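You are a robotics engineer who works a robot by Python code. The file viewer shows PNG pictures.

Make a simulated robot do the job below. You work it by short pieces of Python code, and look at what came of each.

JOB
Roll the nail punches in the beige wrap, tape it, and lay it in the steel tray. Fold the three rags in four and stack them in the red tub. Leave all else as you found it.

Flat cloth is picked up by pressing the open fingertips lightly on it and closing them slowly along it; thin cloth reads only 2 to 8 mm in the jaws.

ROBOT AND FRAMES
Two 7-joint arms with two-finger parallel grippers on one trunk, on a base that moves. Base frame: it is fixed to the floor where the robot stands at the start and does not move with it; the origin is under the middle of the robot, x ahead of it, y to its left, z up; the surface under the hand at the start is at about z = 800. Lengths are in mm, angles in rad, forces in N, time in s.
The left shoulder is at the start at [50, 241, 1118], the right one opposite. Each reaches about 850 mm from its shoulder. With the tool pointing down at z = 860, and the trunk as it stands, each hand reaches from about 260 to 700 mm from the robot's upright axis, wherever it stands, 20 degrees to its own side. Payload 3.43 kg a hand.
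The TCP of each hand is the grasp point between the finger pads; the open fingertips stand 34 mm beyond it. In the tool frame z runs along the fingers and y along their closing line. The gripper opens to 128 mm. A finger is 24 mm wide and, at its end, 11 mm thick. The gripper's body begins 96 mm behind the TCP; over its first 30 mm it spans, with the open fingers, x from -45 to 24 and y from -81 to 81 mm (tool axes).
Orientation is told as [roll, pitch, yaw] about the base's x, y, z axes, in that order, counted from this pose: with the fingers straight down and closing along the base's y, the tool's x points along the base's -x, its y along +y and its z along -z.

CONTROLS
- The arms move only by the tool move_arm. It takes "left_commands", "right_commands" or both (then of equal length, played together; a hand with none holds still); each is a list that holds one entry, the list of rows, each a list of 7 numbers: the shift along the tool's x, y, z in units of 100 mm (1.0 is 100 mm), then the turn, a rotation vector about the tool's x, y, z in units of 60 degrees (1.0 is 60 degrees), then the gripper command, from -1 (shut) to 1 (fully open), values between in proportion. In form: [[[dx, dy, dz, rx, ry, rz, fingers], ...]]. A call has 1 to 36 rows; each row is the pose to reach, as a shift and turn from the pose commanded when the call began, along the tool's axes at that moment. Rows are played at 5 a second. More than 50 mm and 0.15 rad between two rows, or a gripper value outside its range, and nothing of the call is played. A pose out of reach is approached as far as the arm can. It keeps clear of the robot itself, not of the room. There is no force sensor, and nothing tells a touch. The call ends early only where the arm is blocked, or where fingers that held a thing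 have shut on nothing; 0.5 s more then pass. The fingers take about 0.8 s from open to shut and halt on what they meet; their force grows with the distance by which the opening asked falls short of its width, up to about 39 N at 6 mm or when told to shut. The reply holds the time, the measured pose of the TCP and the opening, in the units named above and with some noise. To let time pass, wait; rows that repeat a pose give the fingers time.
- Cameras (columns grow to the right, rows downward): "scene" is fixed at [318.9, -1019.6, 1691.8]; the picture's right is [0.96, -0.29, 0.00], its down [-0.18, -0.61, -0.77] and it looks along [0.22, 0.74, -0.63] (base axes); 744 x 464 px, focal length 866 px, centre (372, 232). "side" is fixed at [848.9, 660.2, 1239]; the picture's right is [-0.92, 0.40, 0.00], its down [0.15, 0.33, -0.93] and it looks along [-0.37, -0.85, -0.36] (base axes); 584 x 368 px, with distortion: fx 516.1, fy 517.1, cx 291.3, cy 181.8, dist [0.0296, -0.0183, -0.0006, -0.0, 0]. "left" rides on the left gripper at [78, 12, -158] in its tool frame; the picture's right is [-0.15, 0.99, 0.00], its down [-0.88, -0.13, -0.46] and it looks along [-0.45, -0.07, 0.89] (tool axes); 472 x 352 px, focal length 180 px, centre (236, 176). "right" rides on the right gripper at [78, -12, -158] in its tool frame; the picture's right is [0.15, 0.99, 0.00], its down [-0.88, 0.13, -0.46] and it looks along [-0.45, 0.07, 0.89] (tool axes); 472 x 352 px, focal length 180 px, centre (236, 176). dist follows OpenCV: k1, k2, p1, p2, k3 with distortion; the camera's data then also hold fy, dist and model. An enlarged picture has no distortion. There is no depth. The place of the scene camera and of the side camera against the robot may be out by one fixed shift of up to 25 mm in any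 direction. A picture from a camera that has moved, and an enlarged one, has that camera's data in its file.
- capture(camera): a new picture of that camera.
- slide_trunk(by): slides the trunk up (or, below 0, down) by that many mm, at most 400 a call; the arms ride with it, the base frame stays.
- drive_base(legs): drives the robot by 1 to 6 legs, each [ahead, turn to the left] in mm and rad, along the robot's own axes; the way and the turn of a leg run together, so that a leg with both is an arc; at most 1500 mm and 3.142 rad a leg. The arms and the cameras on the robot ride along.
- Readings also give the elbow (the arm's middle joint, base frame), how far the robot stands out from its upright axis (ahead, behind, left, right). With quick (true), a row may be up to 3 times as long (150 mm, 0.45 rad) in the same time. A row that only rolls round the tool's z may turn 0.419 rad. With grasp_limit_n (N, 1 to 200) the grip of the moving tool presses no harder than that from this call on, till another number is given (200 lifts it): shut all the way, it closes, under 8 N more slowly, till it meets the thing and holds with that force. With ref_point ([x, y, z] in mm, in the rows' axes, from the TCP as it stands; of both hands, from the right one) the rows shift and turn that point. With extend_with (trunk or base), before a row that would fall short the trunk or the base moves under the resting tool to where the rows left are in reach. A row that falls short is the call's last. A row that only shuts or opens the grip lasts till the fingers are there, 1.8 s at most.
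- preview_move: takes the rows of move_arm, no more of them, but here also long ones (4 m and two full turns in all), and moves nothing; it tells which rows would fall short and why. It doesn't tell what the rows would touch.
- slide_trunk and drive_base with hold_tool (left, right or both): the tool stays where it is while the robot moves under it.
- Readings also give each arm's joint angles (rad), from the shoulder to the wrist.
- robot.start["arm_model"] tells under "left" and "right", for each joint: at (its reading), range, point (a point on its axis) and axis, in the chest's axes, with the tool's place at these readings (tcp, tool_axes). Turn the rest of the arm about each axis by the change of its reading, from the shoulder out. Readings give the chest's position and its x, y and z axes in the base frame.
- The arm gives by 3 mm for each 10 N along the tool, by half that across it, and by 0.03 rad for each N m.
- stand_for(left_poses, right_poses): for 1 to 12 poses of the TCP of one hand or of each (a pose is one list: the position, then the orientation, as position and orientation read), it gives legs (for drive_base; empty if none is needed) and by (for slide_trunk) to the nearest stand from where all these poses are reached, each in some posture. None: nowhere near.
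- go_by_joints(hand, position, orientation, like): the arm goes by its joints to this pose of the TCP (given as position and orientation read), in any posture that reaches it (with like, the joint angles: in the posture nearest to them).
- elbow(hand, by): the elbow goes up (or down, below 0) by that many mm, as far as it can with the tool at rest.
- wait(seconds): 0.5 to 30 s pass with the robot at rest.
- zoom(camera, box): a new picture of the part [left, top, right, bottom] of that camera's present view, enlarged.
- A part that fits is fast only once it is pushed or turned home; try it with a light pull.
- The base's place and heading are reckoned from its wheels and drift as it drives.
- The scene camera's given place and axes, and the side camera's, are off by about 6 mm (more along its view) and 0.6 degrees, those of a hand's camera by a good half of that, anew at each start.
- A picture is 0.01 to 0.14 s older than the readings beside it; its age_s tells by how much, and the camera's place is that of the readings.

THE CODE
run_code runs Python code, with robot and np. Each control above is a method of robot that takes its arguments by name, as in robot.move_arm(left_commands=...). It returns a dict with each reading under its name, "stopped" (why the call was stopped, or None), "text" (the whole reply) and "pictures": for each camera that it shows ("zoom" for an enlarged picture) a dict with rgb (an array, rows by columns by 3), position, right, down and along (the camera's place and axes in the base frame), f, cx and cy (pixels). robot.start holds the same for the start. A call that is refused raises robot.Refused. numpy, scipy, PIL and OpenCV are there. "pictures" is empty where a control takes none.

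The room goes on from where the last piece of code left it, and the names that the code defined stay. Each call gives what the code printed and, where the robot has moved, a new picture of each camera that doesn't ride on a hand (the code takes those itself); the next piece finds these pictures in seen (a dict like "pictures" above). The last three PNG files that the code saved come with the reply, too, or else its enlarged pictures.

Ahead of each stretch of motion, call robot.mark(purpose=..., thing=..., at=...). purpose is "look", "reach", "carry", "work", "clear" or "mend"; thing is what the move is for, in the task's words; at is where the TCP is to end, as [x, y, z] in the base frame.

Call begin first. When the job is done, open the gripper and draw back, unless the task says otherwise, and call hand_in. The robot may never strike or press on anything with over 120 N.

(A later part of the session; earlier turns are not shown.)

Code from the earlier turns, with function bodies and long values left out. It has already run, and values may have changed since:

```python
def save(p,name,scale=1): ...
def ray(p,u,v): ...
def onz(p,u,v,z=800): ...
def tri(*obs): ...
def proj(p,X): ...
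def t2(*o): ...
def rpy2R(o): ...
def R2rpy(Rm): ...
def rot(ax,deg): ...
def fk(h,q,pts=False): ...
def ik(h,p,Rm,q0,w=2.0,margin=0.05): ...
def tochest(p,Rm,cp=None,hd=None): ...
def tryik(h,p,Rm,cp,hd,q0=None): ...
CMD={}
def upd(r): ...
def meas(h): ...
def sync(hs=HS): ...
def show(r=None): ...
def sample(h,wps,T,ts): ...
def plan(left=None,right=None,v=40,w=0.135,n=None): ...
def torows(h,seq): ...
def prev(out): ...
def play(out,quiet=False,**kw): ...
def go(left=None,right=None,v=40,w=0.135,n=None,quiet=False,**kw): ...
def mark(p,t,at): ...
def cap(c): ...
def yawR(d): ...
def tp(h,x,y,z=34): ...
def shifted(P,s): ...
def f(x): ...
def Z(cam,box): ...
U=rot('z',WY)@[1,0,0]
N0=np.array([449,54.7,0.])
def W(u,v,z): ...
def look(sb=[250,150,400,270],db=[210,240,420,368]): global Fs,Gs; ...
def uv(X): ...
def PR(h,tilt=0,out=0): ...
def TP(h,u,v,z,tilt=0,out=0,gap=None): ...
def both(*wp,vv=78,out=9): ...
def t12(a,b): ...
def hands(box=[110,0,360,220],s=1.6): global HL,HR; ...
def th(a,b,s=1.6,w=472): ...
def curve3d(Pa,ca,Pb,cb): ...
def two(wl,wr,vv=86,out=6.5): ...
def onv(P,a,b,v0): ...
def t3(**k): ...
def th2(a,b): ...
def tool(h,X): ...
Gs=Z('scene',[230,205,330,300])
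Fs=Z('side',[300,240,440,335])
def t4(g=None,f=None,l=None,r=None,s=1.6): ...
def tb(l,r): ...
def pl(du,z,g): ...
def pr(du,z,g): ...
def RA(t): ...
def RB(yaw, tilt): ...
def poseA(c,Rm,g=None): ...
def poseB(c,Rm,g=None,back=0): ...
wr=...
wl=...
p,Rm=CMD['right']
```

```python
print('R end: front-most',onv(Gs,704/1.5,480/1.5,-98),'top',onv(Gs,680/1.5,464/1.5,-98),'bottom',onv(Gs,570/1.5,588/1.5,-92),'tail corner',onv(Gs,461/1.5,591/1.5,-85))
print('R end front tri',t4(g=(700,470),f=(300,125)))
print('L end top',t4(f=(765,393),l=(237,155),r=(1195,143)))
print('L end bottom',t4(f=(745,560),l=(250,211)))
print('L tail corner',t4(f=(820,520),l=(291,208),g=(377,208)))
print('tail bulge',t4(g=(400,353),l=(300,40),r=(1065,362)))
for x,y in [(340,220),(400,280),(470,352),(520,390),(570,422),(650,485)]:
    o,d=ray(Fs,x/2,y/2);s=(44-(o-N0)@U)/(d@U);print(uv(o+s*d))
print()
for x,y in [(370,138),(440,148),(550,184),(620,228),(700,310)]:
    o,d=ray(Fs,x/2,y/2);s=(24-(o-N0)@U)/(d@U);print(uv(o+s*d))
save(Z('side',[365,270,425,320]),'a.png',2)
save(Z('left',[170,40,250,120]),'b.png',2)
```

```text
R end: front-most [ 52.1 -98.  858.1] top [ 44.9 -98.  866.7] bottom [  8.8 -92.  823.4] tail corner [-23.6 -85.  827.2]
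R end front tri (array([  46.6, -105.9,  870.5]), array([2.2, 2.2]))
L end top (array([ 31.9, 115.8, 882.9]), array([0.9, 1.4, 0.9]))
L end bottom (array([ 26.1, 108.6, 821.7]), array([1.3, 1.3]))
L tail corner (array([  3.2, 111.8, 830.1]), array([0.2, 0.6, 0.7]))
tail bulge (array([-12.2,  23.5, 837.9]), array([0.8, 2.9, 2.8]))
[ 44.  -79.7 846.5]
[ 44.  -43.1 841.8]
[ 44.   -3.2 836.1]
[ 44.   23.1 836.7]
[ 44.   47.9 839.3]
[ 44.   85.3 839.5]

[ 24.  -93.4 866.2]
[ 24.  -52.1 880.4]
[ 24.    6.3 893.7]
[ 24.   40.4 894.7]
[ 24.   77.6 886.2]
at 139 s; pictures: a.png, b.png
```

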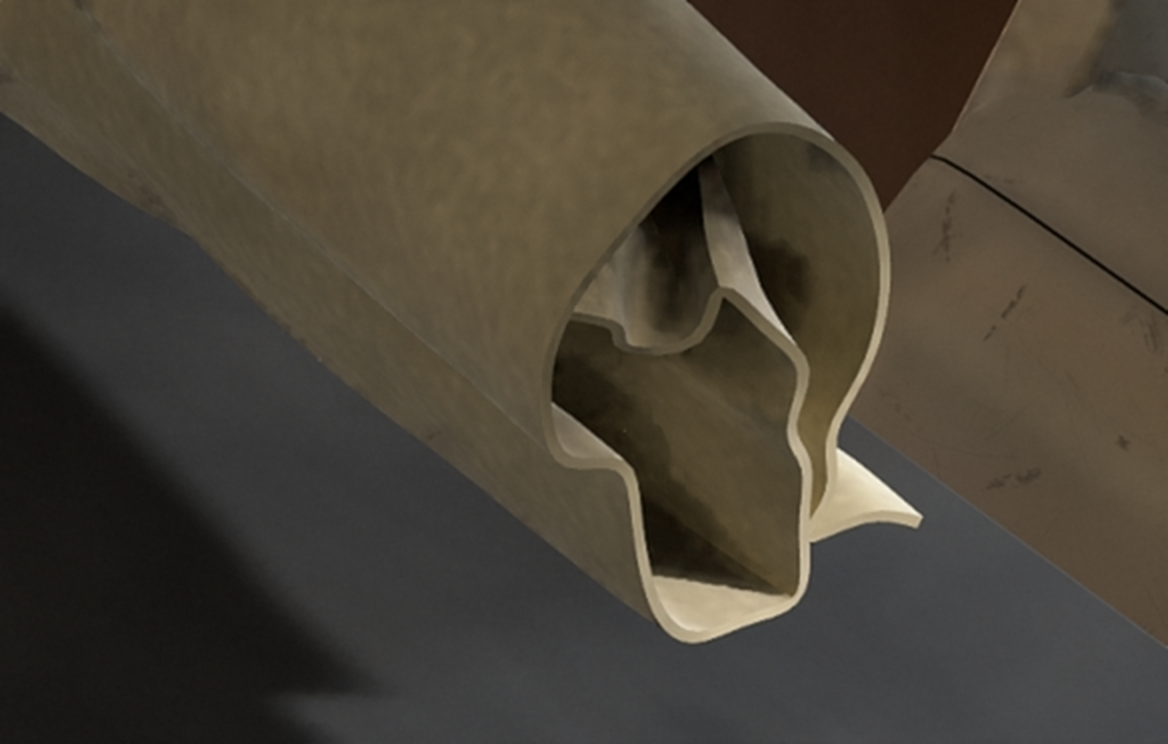

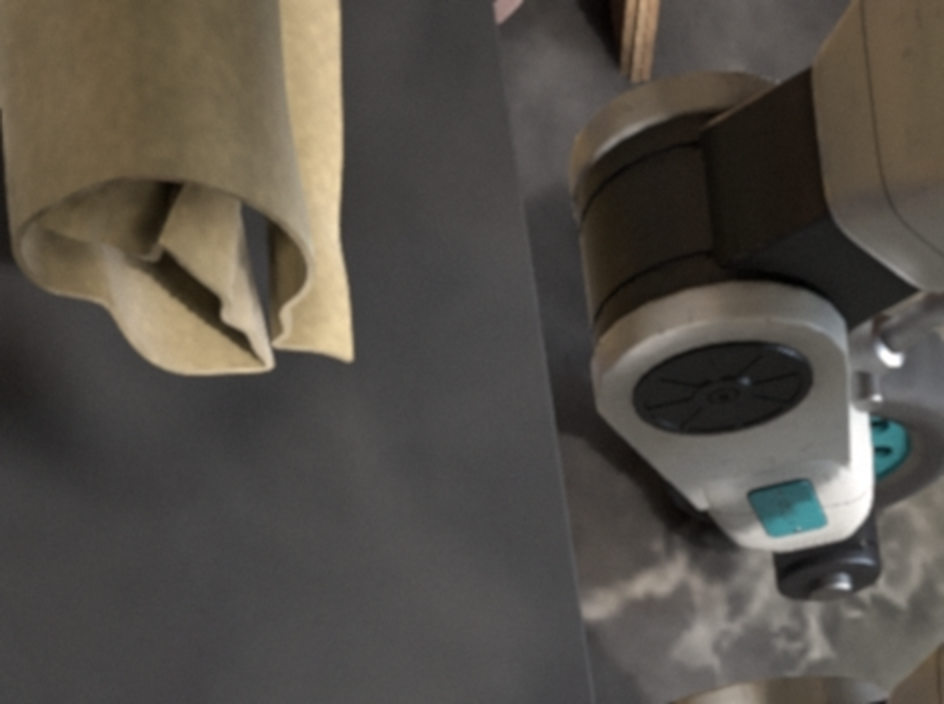

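```python
wr=[TP('right',62,17,860,8,0,0),TP('right',70,17,840,15,0,0),TP('right',50,17,823,13,0,0)]
mark('mend','beige wrap',wr[-1][0]);go(right=wr,v=[14,10,7])
look([220,160,370,300],[270,220,430,350]);hands([130,0,330,220],1.6)
```

```text
left [416.9 307.  933.8] [ 21.6  23.3 103.9] gap 80.3 err [ 0.4 -0.2 -0.2] [ 0.1 -0.2 -0.3] q [ 2.1   1.28 -2.12  1.93 -0.9   1.5  -0.92]
right [505.   77.  855.8] [-13.    0.  -84.7] gap 28.8 err [ 0.1  0.1 -0.3] [-0.   0.   0.1] q [ 1.83 -0.01 -2.01  1.38 -0.99  1.28 -0.4 ]
t 140.9 base [105.3, 7.0, 0.075] chest [106.5, 4.0, 1117.1]
at 141 s; pictures: scene, side, z1.png, z2.png, z3.png
```

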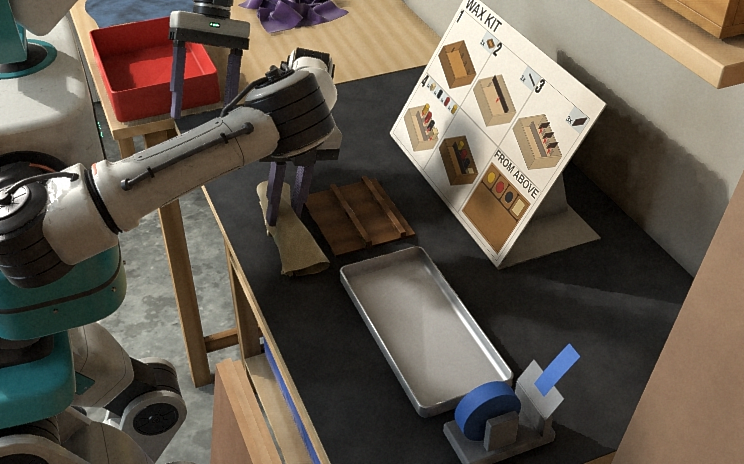

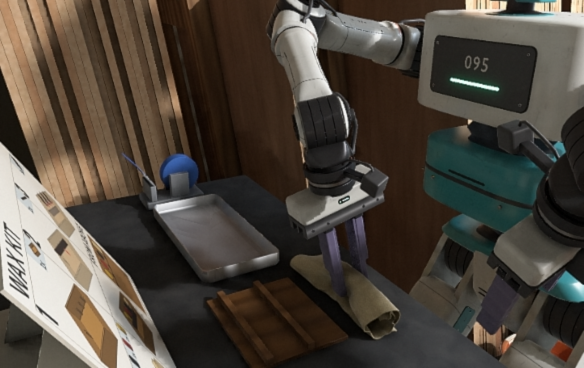

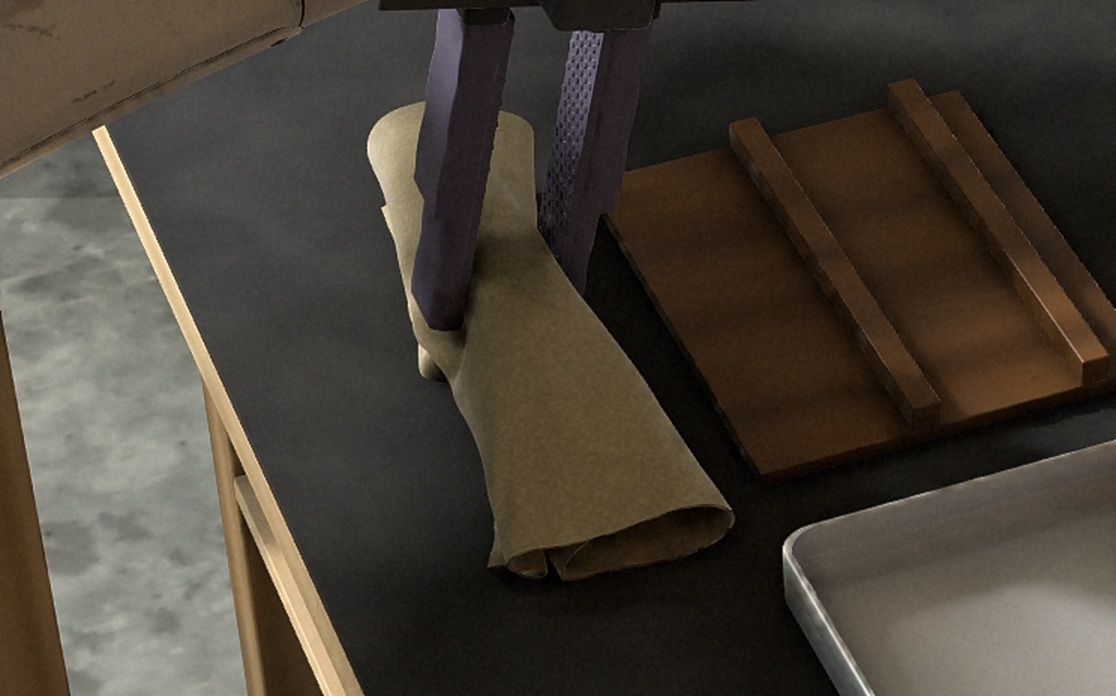

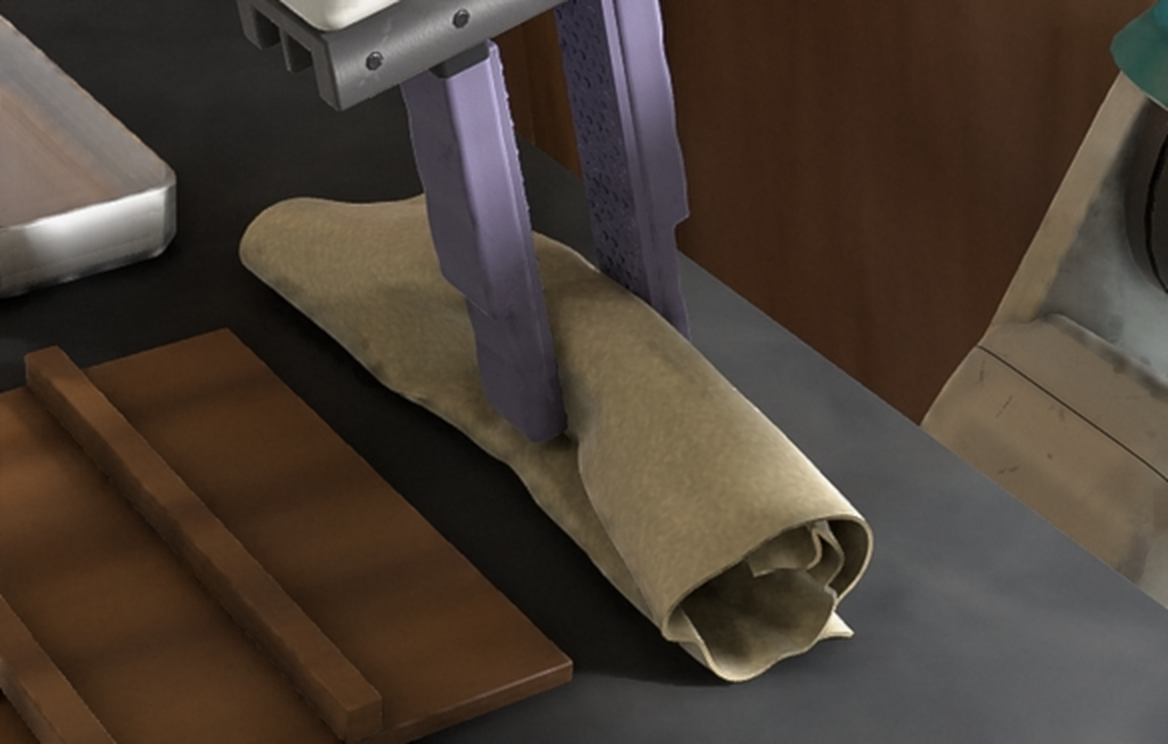

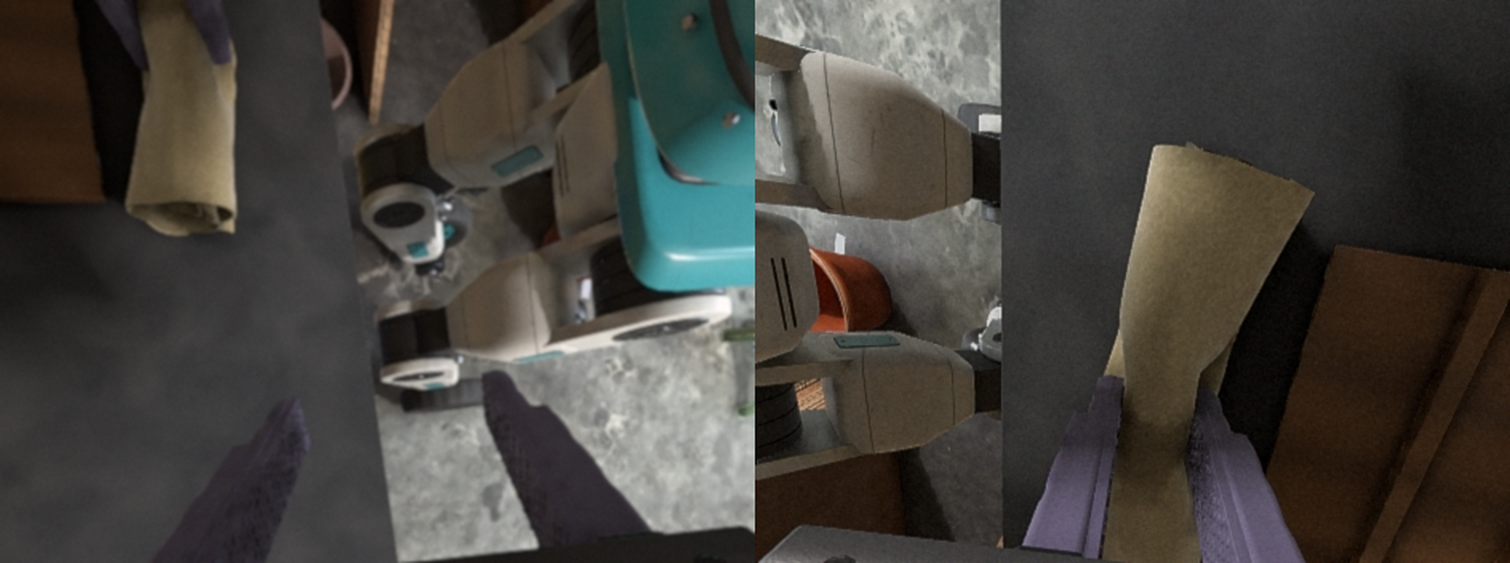

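```python
A=Z('scene',[260,215,335,285]);save(A,'a.png',1.5)
print([onv(Gs,x/1.5,y/1.5,-92) for x,y in [(489,566),(510,560),(535,578),(546,550),(565,580),(732,517),(690,505)]])
print(uv(onz(Gs,420/1.5,375/1.5,801)),uv(onz(Gs,445/1.5,380/1.5,801)))
print('front bottom',[uv(onz(Fs,x/2,y/2,803)) for x,y in [(300,310),(385,385),(470,437),(510,465),(560,530),(640,612),(725,680)]])
print('left tail corner',t4(f=(852,634),l=(234,233)))
B=Z('left',[140,40,220,120]);save(B,'b.png',2)
```

```text
[array([ 13.9, -92. , 810.2]), array([ 20.7, -92. , 810.4]), array([ 28.2, -92. , 800.3]), array([ 32.4, -92. , 810.7]), array([ 37.8, -92. , 796.2]), array([ 93.8, -92. , 804.1]), array([ 80.1, -92. , 813.7])]
[ 23.3  16.7 801. ] [ 30.2  11.1 801. ]
front bottom [array([ 84.2, -76.9, 803. ]), array([ 83.2, -31.7, 803. ]), array([7.65e+01, 7.00e-01, 8.03e+02]), array([ 74.4,  16.7, 803. ]), array([ 79.2,  46.8, 803. ]), array([ 81.2,  83.9, 803. ]), array([ 78.9, 114.5, 803. ])]
left tail corner (array([ 36.3, 110.8, 797.3]), array([0.8, 0.8]))
at 141 s; pictures: a.png, b.png
```

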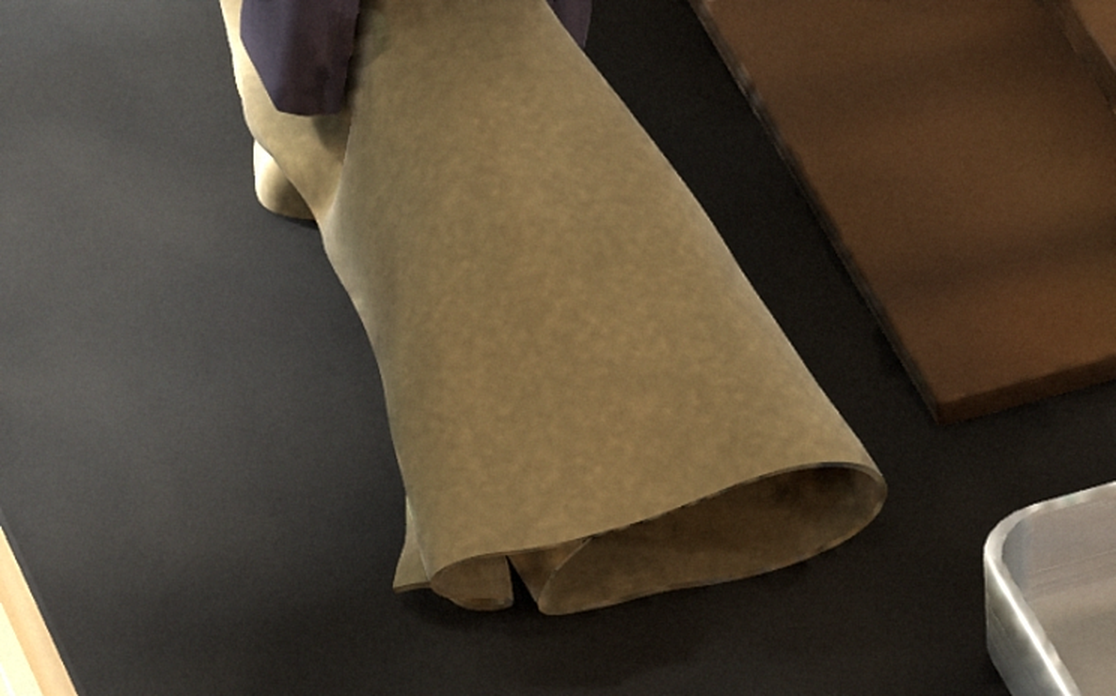

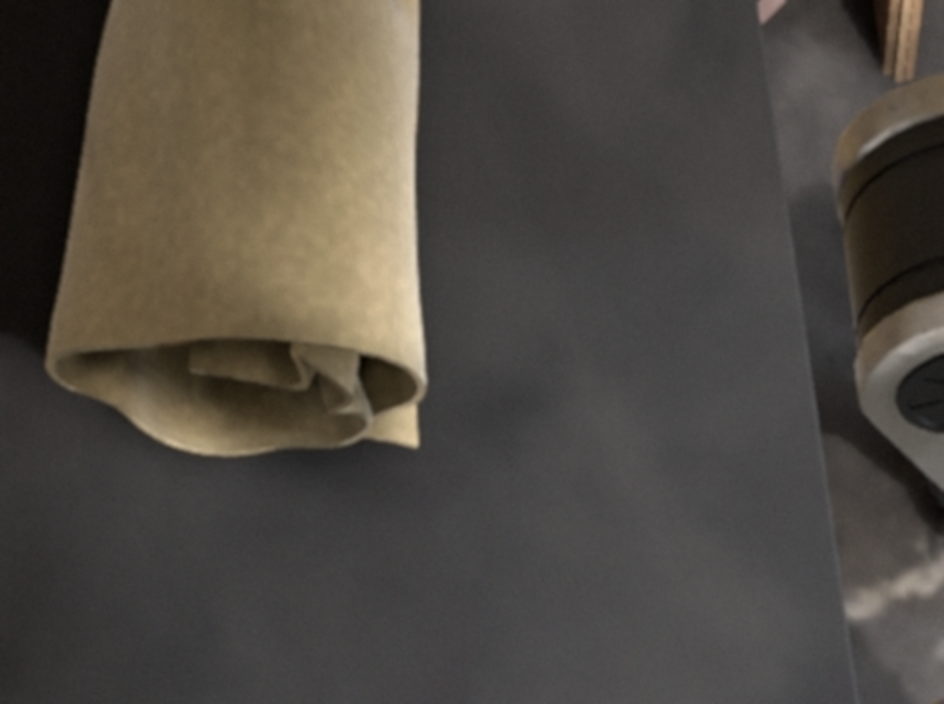

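```python
wr=[TP('right',56,17,813,6,0,0),TP('right',60,17,805,0,0,0)]
mark('mend','beige wrap',wr[-1][0]);go(right=wr,v=5)
look([220,160,370,300],[270,220,430,350]);hands([130,0,330,220],1.6)
```

```text
left [416.4 307.  933.9] [ 21.5  23.3 103.9] gap 80.3 err [-0.1 -0.2 -0.1] [ 0.2 -0.3 -0.2] q [ 2.09  1.28 -2.12  1.93 -0.9   1.49 -0.92]
right [507.7  77.4 843.3] [  0.    0.  -84.8] gap 28.8 err [0.5 0.3 4.3] [0. 0. 0.] q [ 1.93 -0.02 -2.1   1.58 -1.17  1.07 -0.18]
t 142.3 base [105.3, 7.0, 0.075] chest [105.8, 3.9, 1118.1]
at 142 s; pictures: scene, side, z1.png, z2.png, z3.png
```

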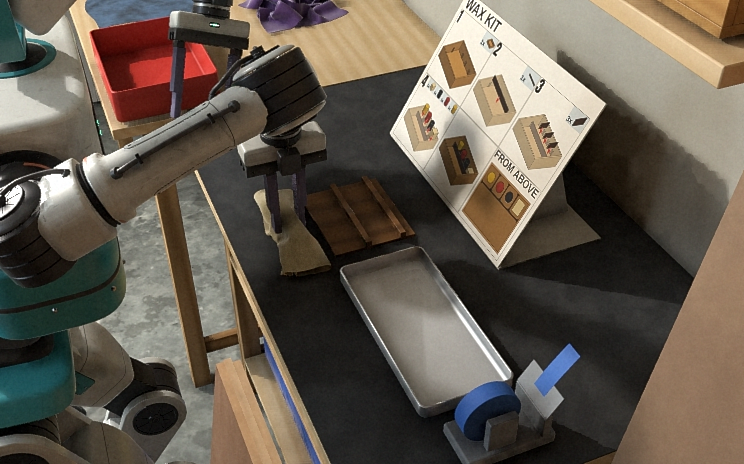

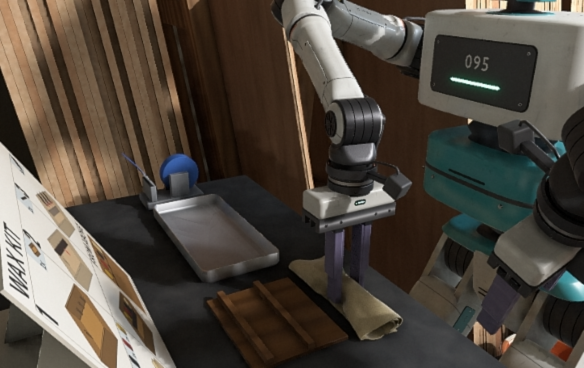

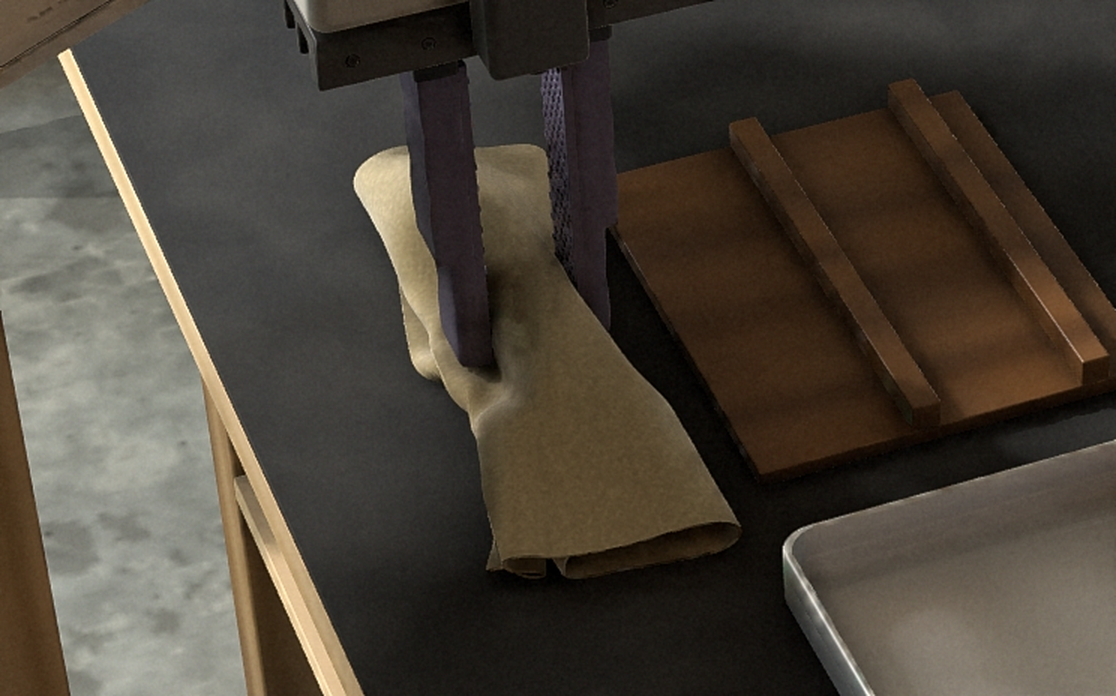

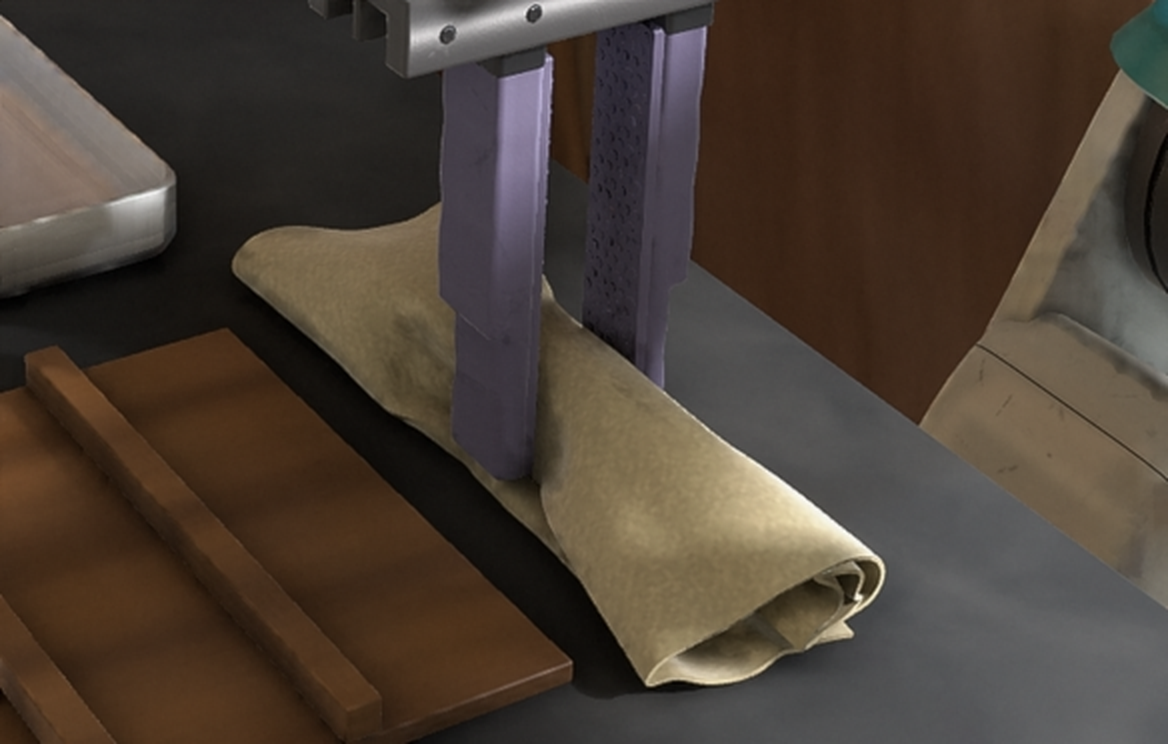

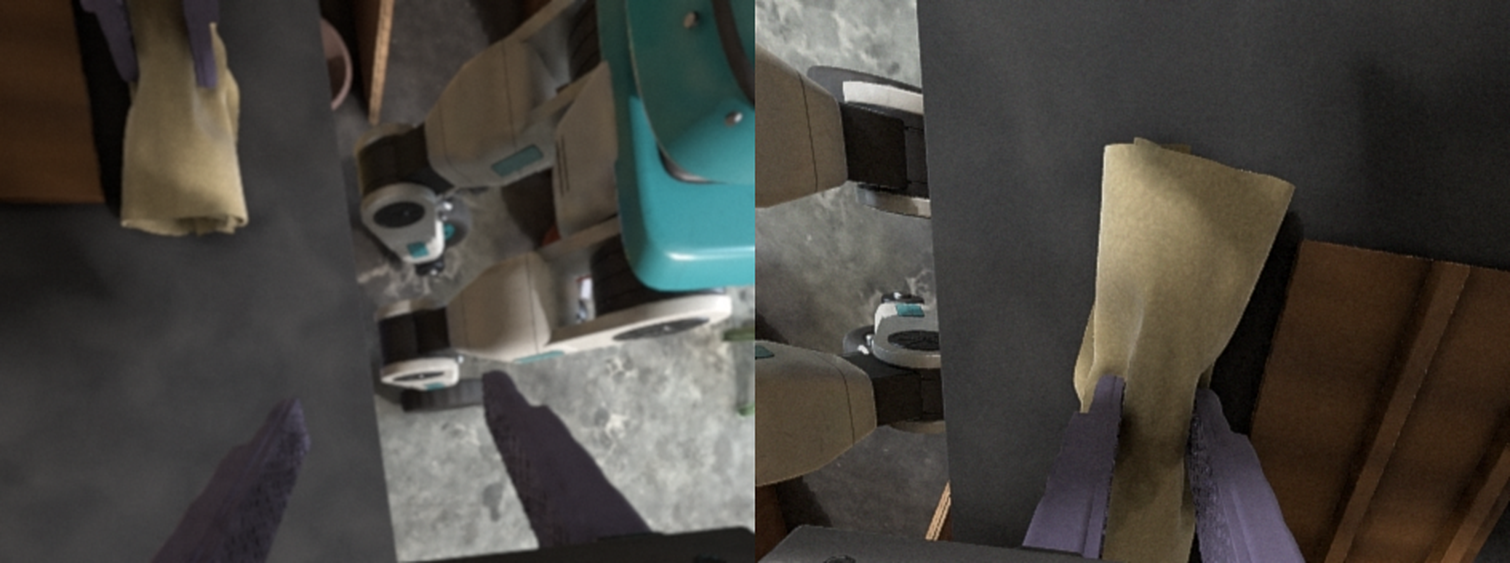

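```python
wr=[TP('right',60,17,807.5,0,0,42),TP('right',55,17,807,-6,0,58),TP('right',47,17,809.5,-12,0,66),TP('right',43,17,810,-13,0,68)]
mark('mend','beige wrap',wr[-1][0]);go(right=wr,v=5,n=[3,2,2,2],grasp_limit_n=200)
look([220,160,370,300],[270,220,430,350]);hands([130,0,330,220],1.6)
```

```text
left [416.8 306.9 934. ] [ 21.5  23.3 103.9] gap 80.3 err [ 0.3 -0.3  0. ] [ 0.2 -0.3 -0.2] q [ 2.09  1.28 -2.12  1.93 -0.9   1.49 -0.92]
right [483.1  75.1 843.5] [ 13.   -0.3 -85. ] gap 69.1 err [0.4 0.3 0.4] [-0.3 -0.  -0.2] q [ 2.09 -0.1  -2.17  1.85 -1.42  0.91  0.22]
t 145.2 base [105.3, 7.0, 0.075] chest [106.4, 3.9, 1118.0]
at 146 s; pictures: scene, side, z1.png, z2.png, z3.png
```

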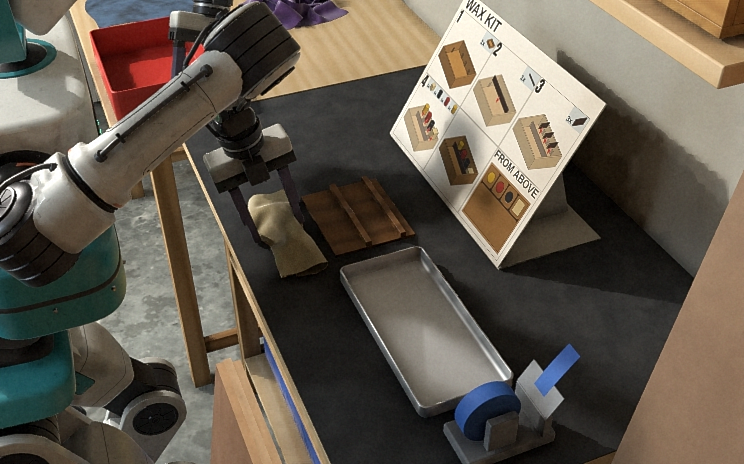

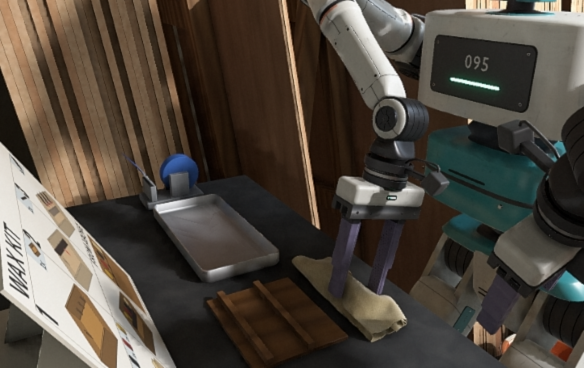

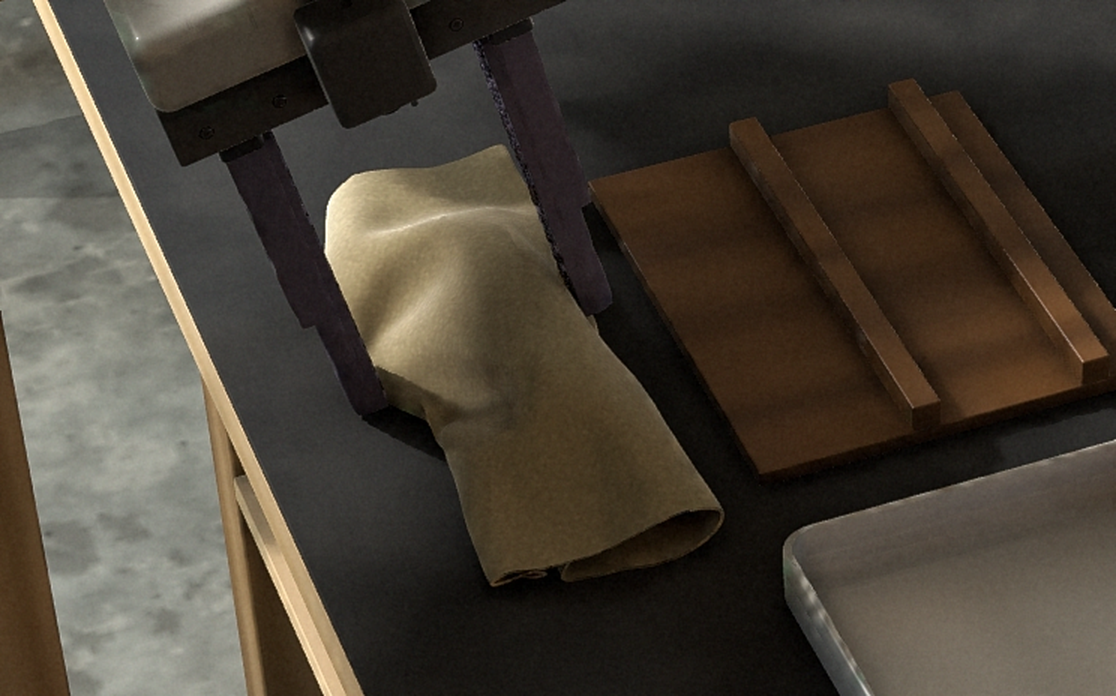

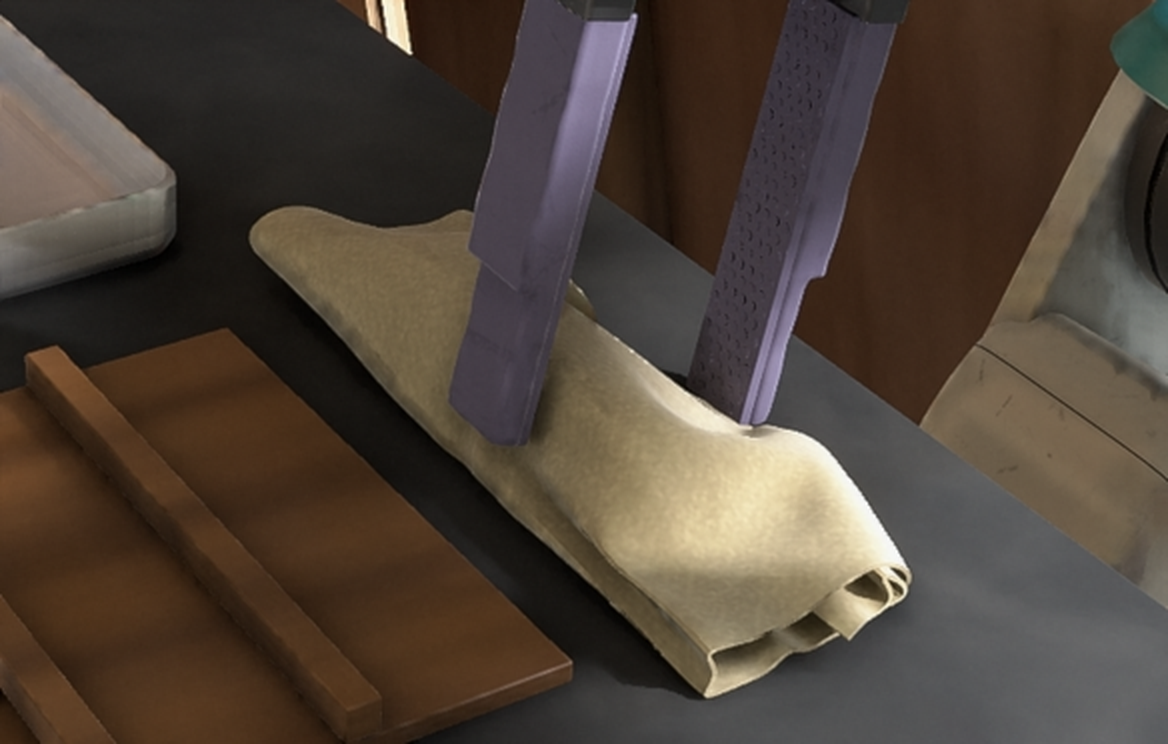

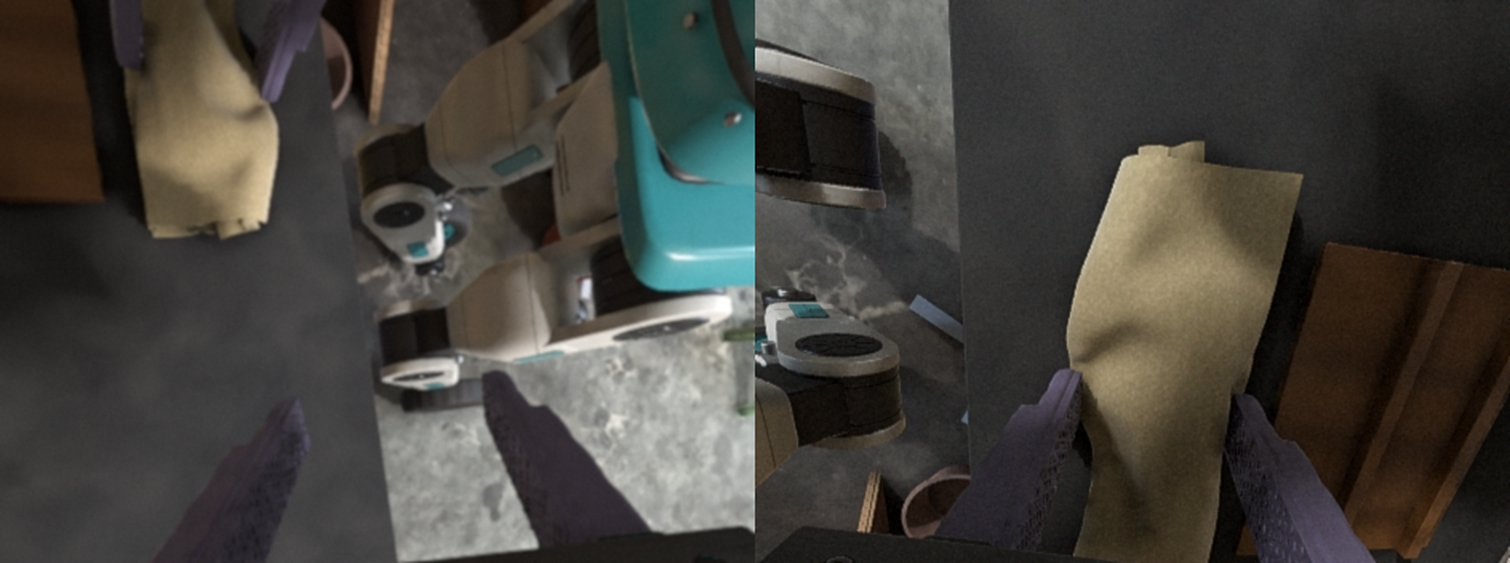

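```python
A=Z('scene',[268,245,338,285]);save(A,'a.png',1.5)
B=Z('side',[355,305,415,348]);save(B,'b.png',2)
C=Z('left',[145,75,215,125]);save(C,'c.png',2)
print('front bottom',[uv(onz(Fs,x/2,y/2,803)) for x,y in [(300,297),(385,388),(470,470),(560,560),(640,632),(708,695)]])
print('rear (scene z806)',[uv(onz(Gs,x/1.5,y/1.5,806)) for x,y in [(326,230),(390,402),(430,420),(450,475),(490,583)]])
print('front (scene z812)',[uv(onz(Gs,x/1.5,y/1.5,812)) for x,y in [(510,150),(535,220),(595,330),(640,385),(670,440),(720,510)]])
for x,y in [(400,228),(470,232),(590,318),(635,352),(690,390)]:
    o,d=ray(Fs,x/2,y/2);print([uv(o+d*(uu-(o-N0)@U)/(d@U)) for uu in (40,50,60)])
```

```text
front bottom [array([ 80.7, -83.1, 803. ]), array([ 84. , -30.5, 803. ]), array([ 84.8,  13.6, 803. ]), array([ 86.4,  57.2, 803. ]), array([ 85.8,  90.2, 803. ]), array([ 85.7, 117. , 803. ])]
rear (scene z806) [array([ 14.4,  98. , 806. ]), array([  8.8,   1.1, 806. ]), array([ 18.3, -12.6, 806. ]), array([ 16.4, -41.2, 806. ]), array([ 12.9, -95.1, 806. ])]
front (scene z812) [array([ 84.7, 110.5, 812. ]), array([ 80.5,  69. , 812. ]), array([ 80.6,   4.5, 812. ]), array([ 85.2, -28.1, 812. ]), array([ 85.2, -57.9, 812. ]), array([ 88.7, -95.9, 812. ])]
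[array([ 40. , -94.3, 808.9]), array([ 50. , -78.4, 819.6]), array([ 60. , -62.6, 830.3])]
[array([ 40. , -56.9, 826.3]), array([ 50. , -41.9, 836.6]), array([ 60. , -27. , 846.8])]
[array([ 40. ,   2.2, 829.6]), array([ 50. ,  15.7, 839.8]), array([ 60. ,  29.2, 850. ])]
[array([ 40. ,  22.6, 830.2]), array([ 50. ,  35.7, 840.4]), array([ 60. ,  48.7, 850.5])]
[array([ 40. ,  46.4, 832. ]), array([ 50. ,  58.8, 842.1]), array([ 60. ,  71.3, 852.2])]
at 146 s; pictures: a.png, b.png, c.png
```

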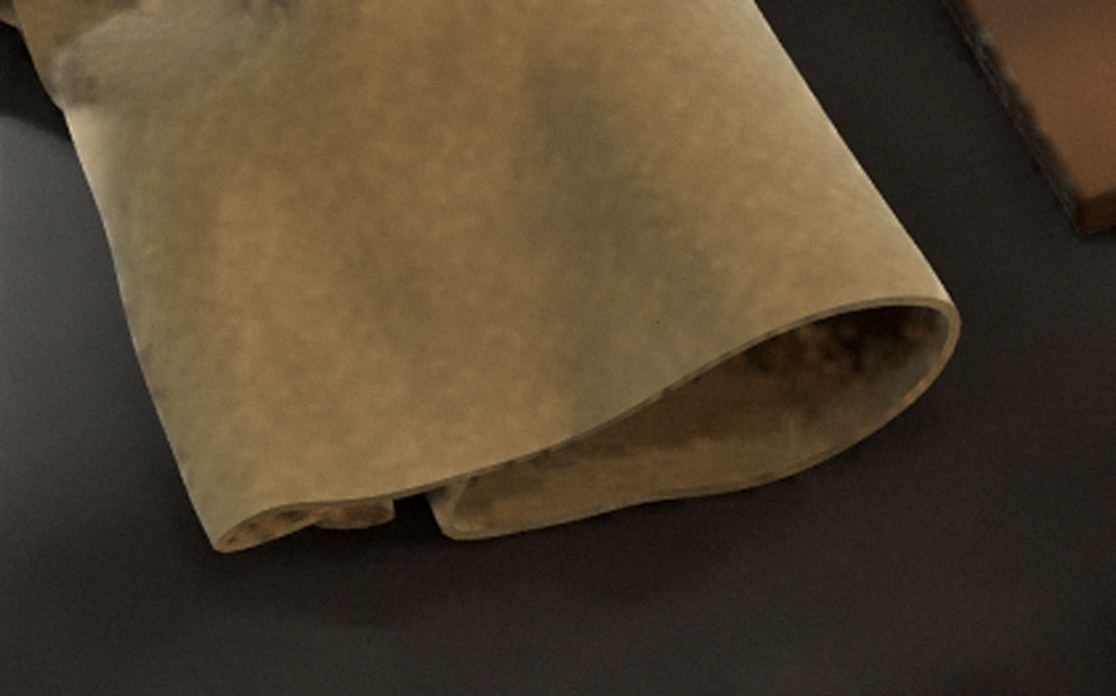

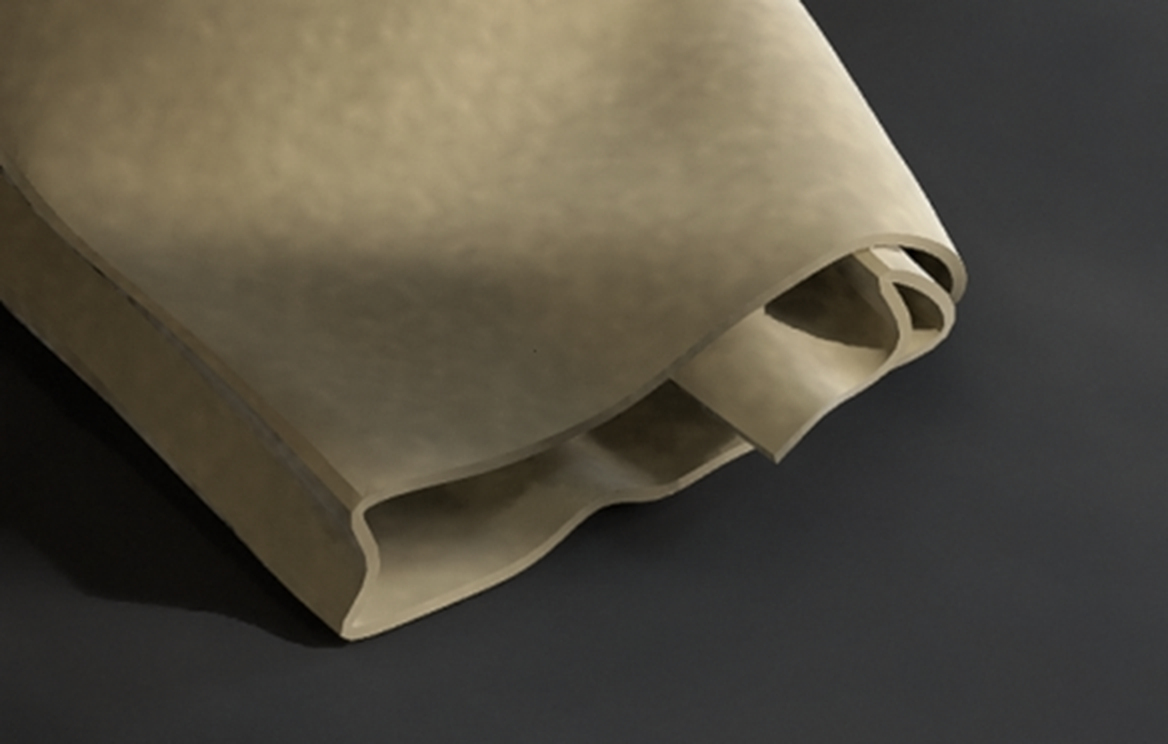

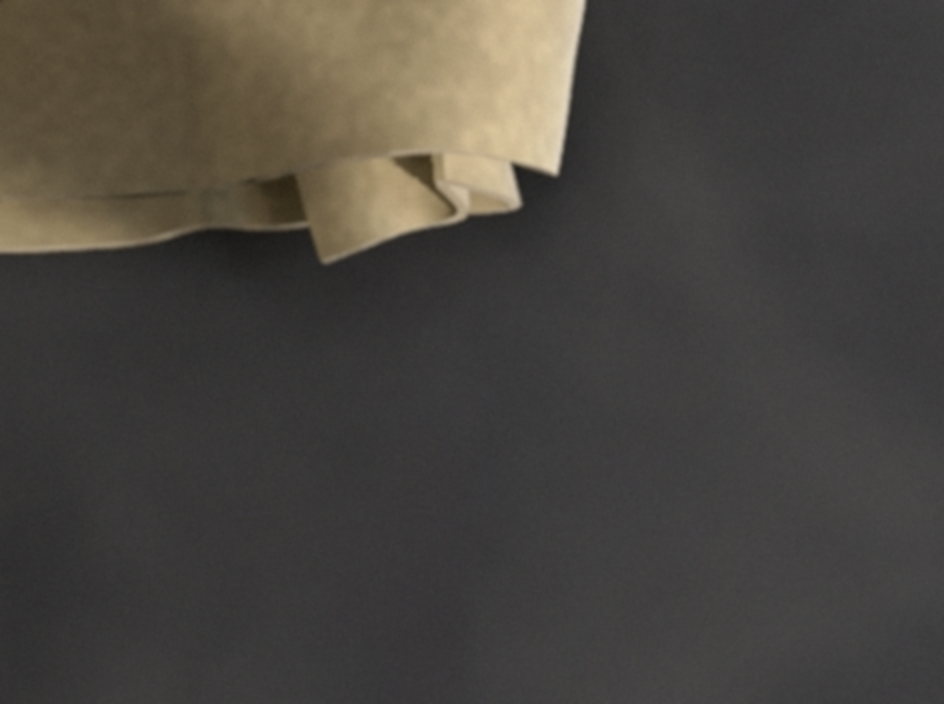

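```python
wr=[TP('right',46,17,832,-8,0,72),TP('right',58,17,843,-2,0,66),TP('right',63,17,830,0,0,66),TP('right',63,17,804,0,0,66)]
mark('mend','beige wrap',wr[-1][0]);go(right=wr,v=[12,9,7,7])
look([220,160,370,300],[270,220,430,350]);hands([130,0,330,220],1.6)
```

```text
left [416.4 306.8 934.3] [ 21.5  23.3 103.9] gap 80.3 err [-0.1 -0.4  0.3] [ 0.2 -0.3 -0.2] q [ 2.09  1.28 -2.12  1.93 -0.9   1.49 -0.92]
right [510.6  77.2 839.7] [  0.2  -0.1 -84.9] gap 65.9 err [ 0.4 -0.1  1.7] [-0.1 -0.2 -0.1] q [ 1.93 -0.03 -2.11  1.57 -1.16  1.06 -0.19]
t 148.4 base [105.3, 6.9, 0.075] chest [105.9, 3.8, 1118.4]
at 148 s; pictures: scene, side, z1.png, z2.png, z3.png
```

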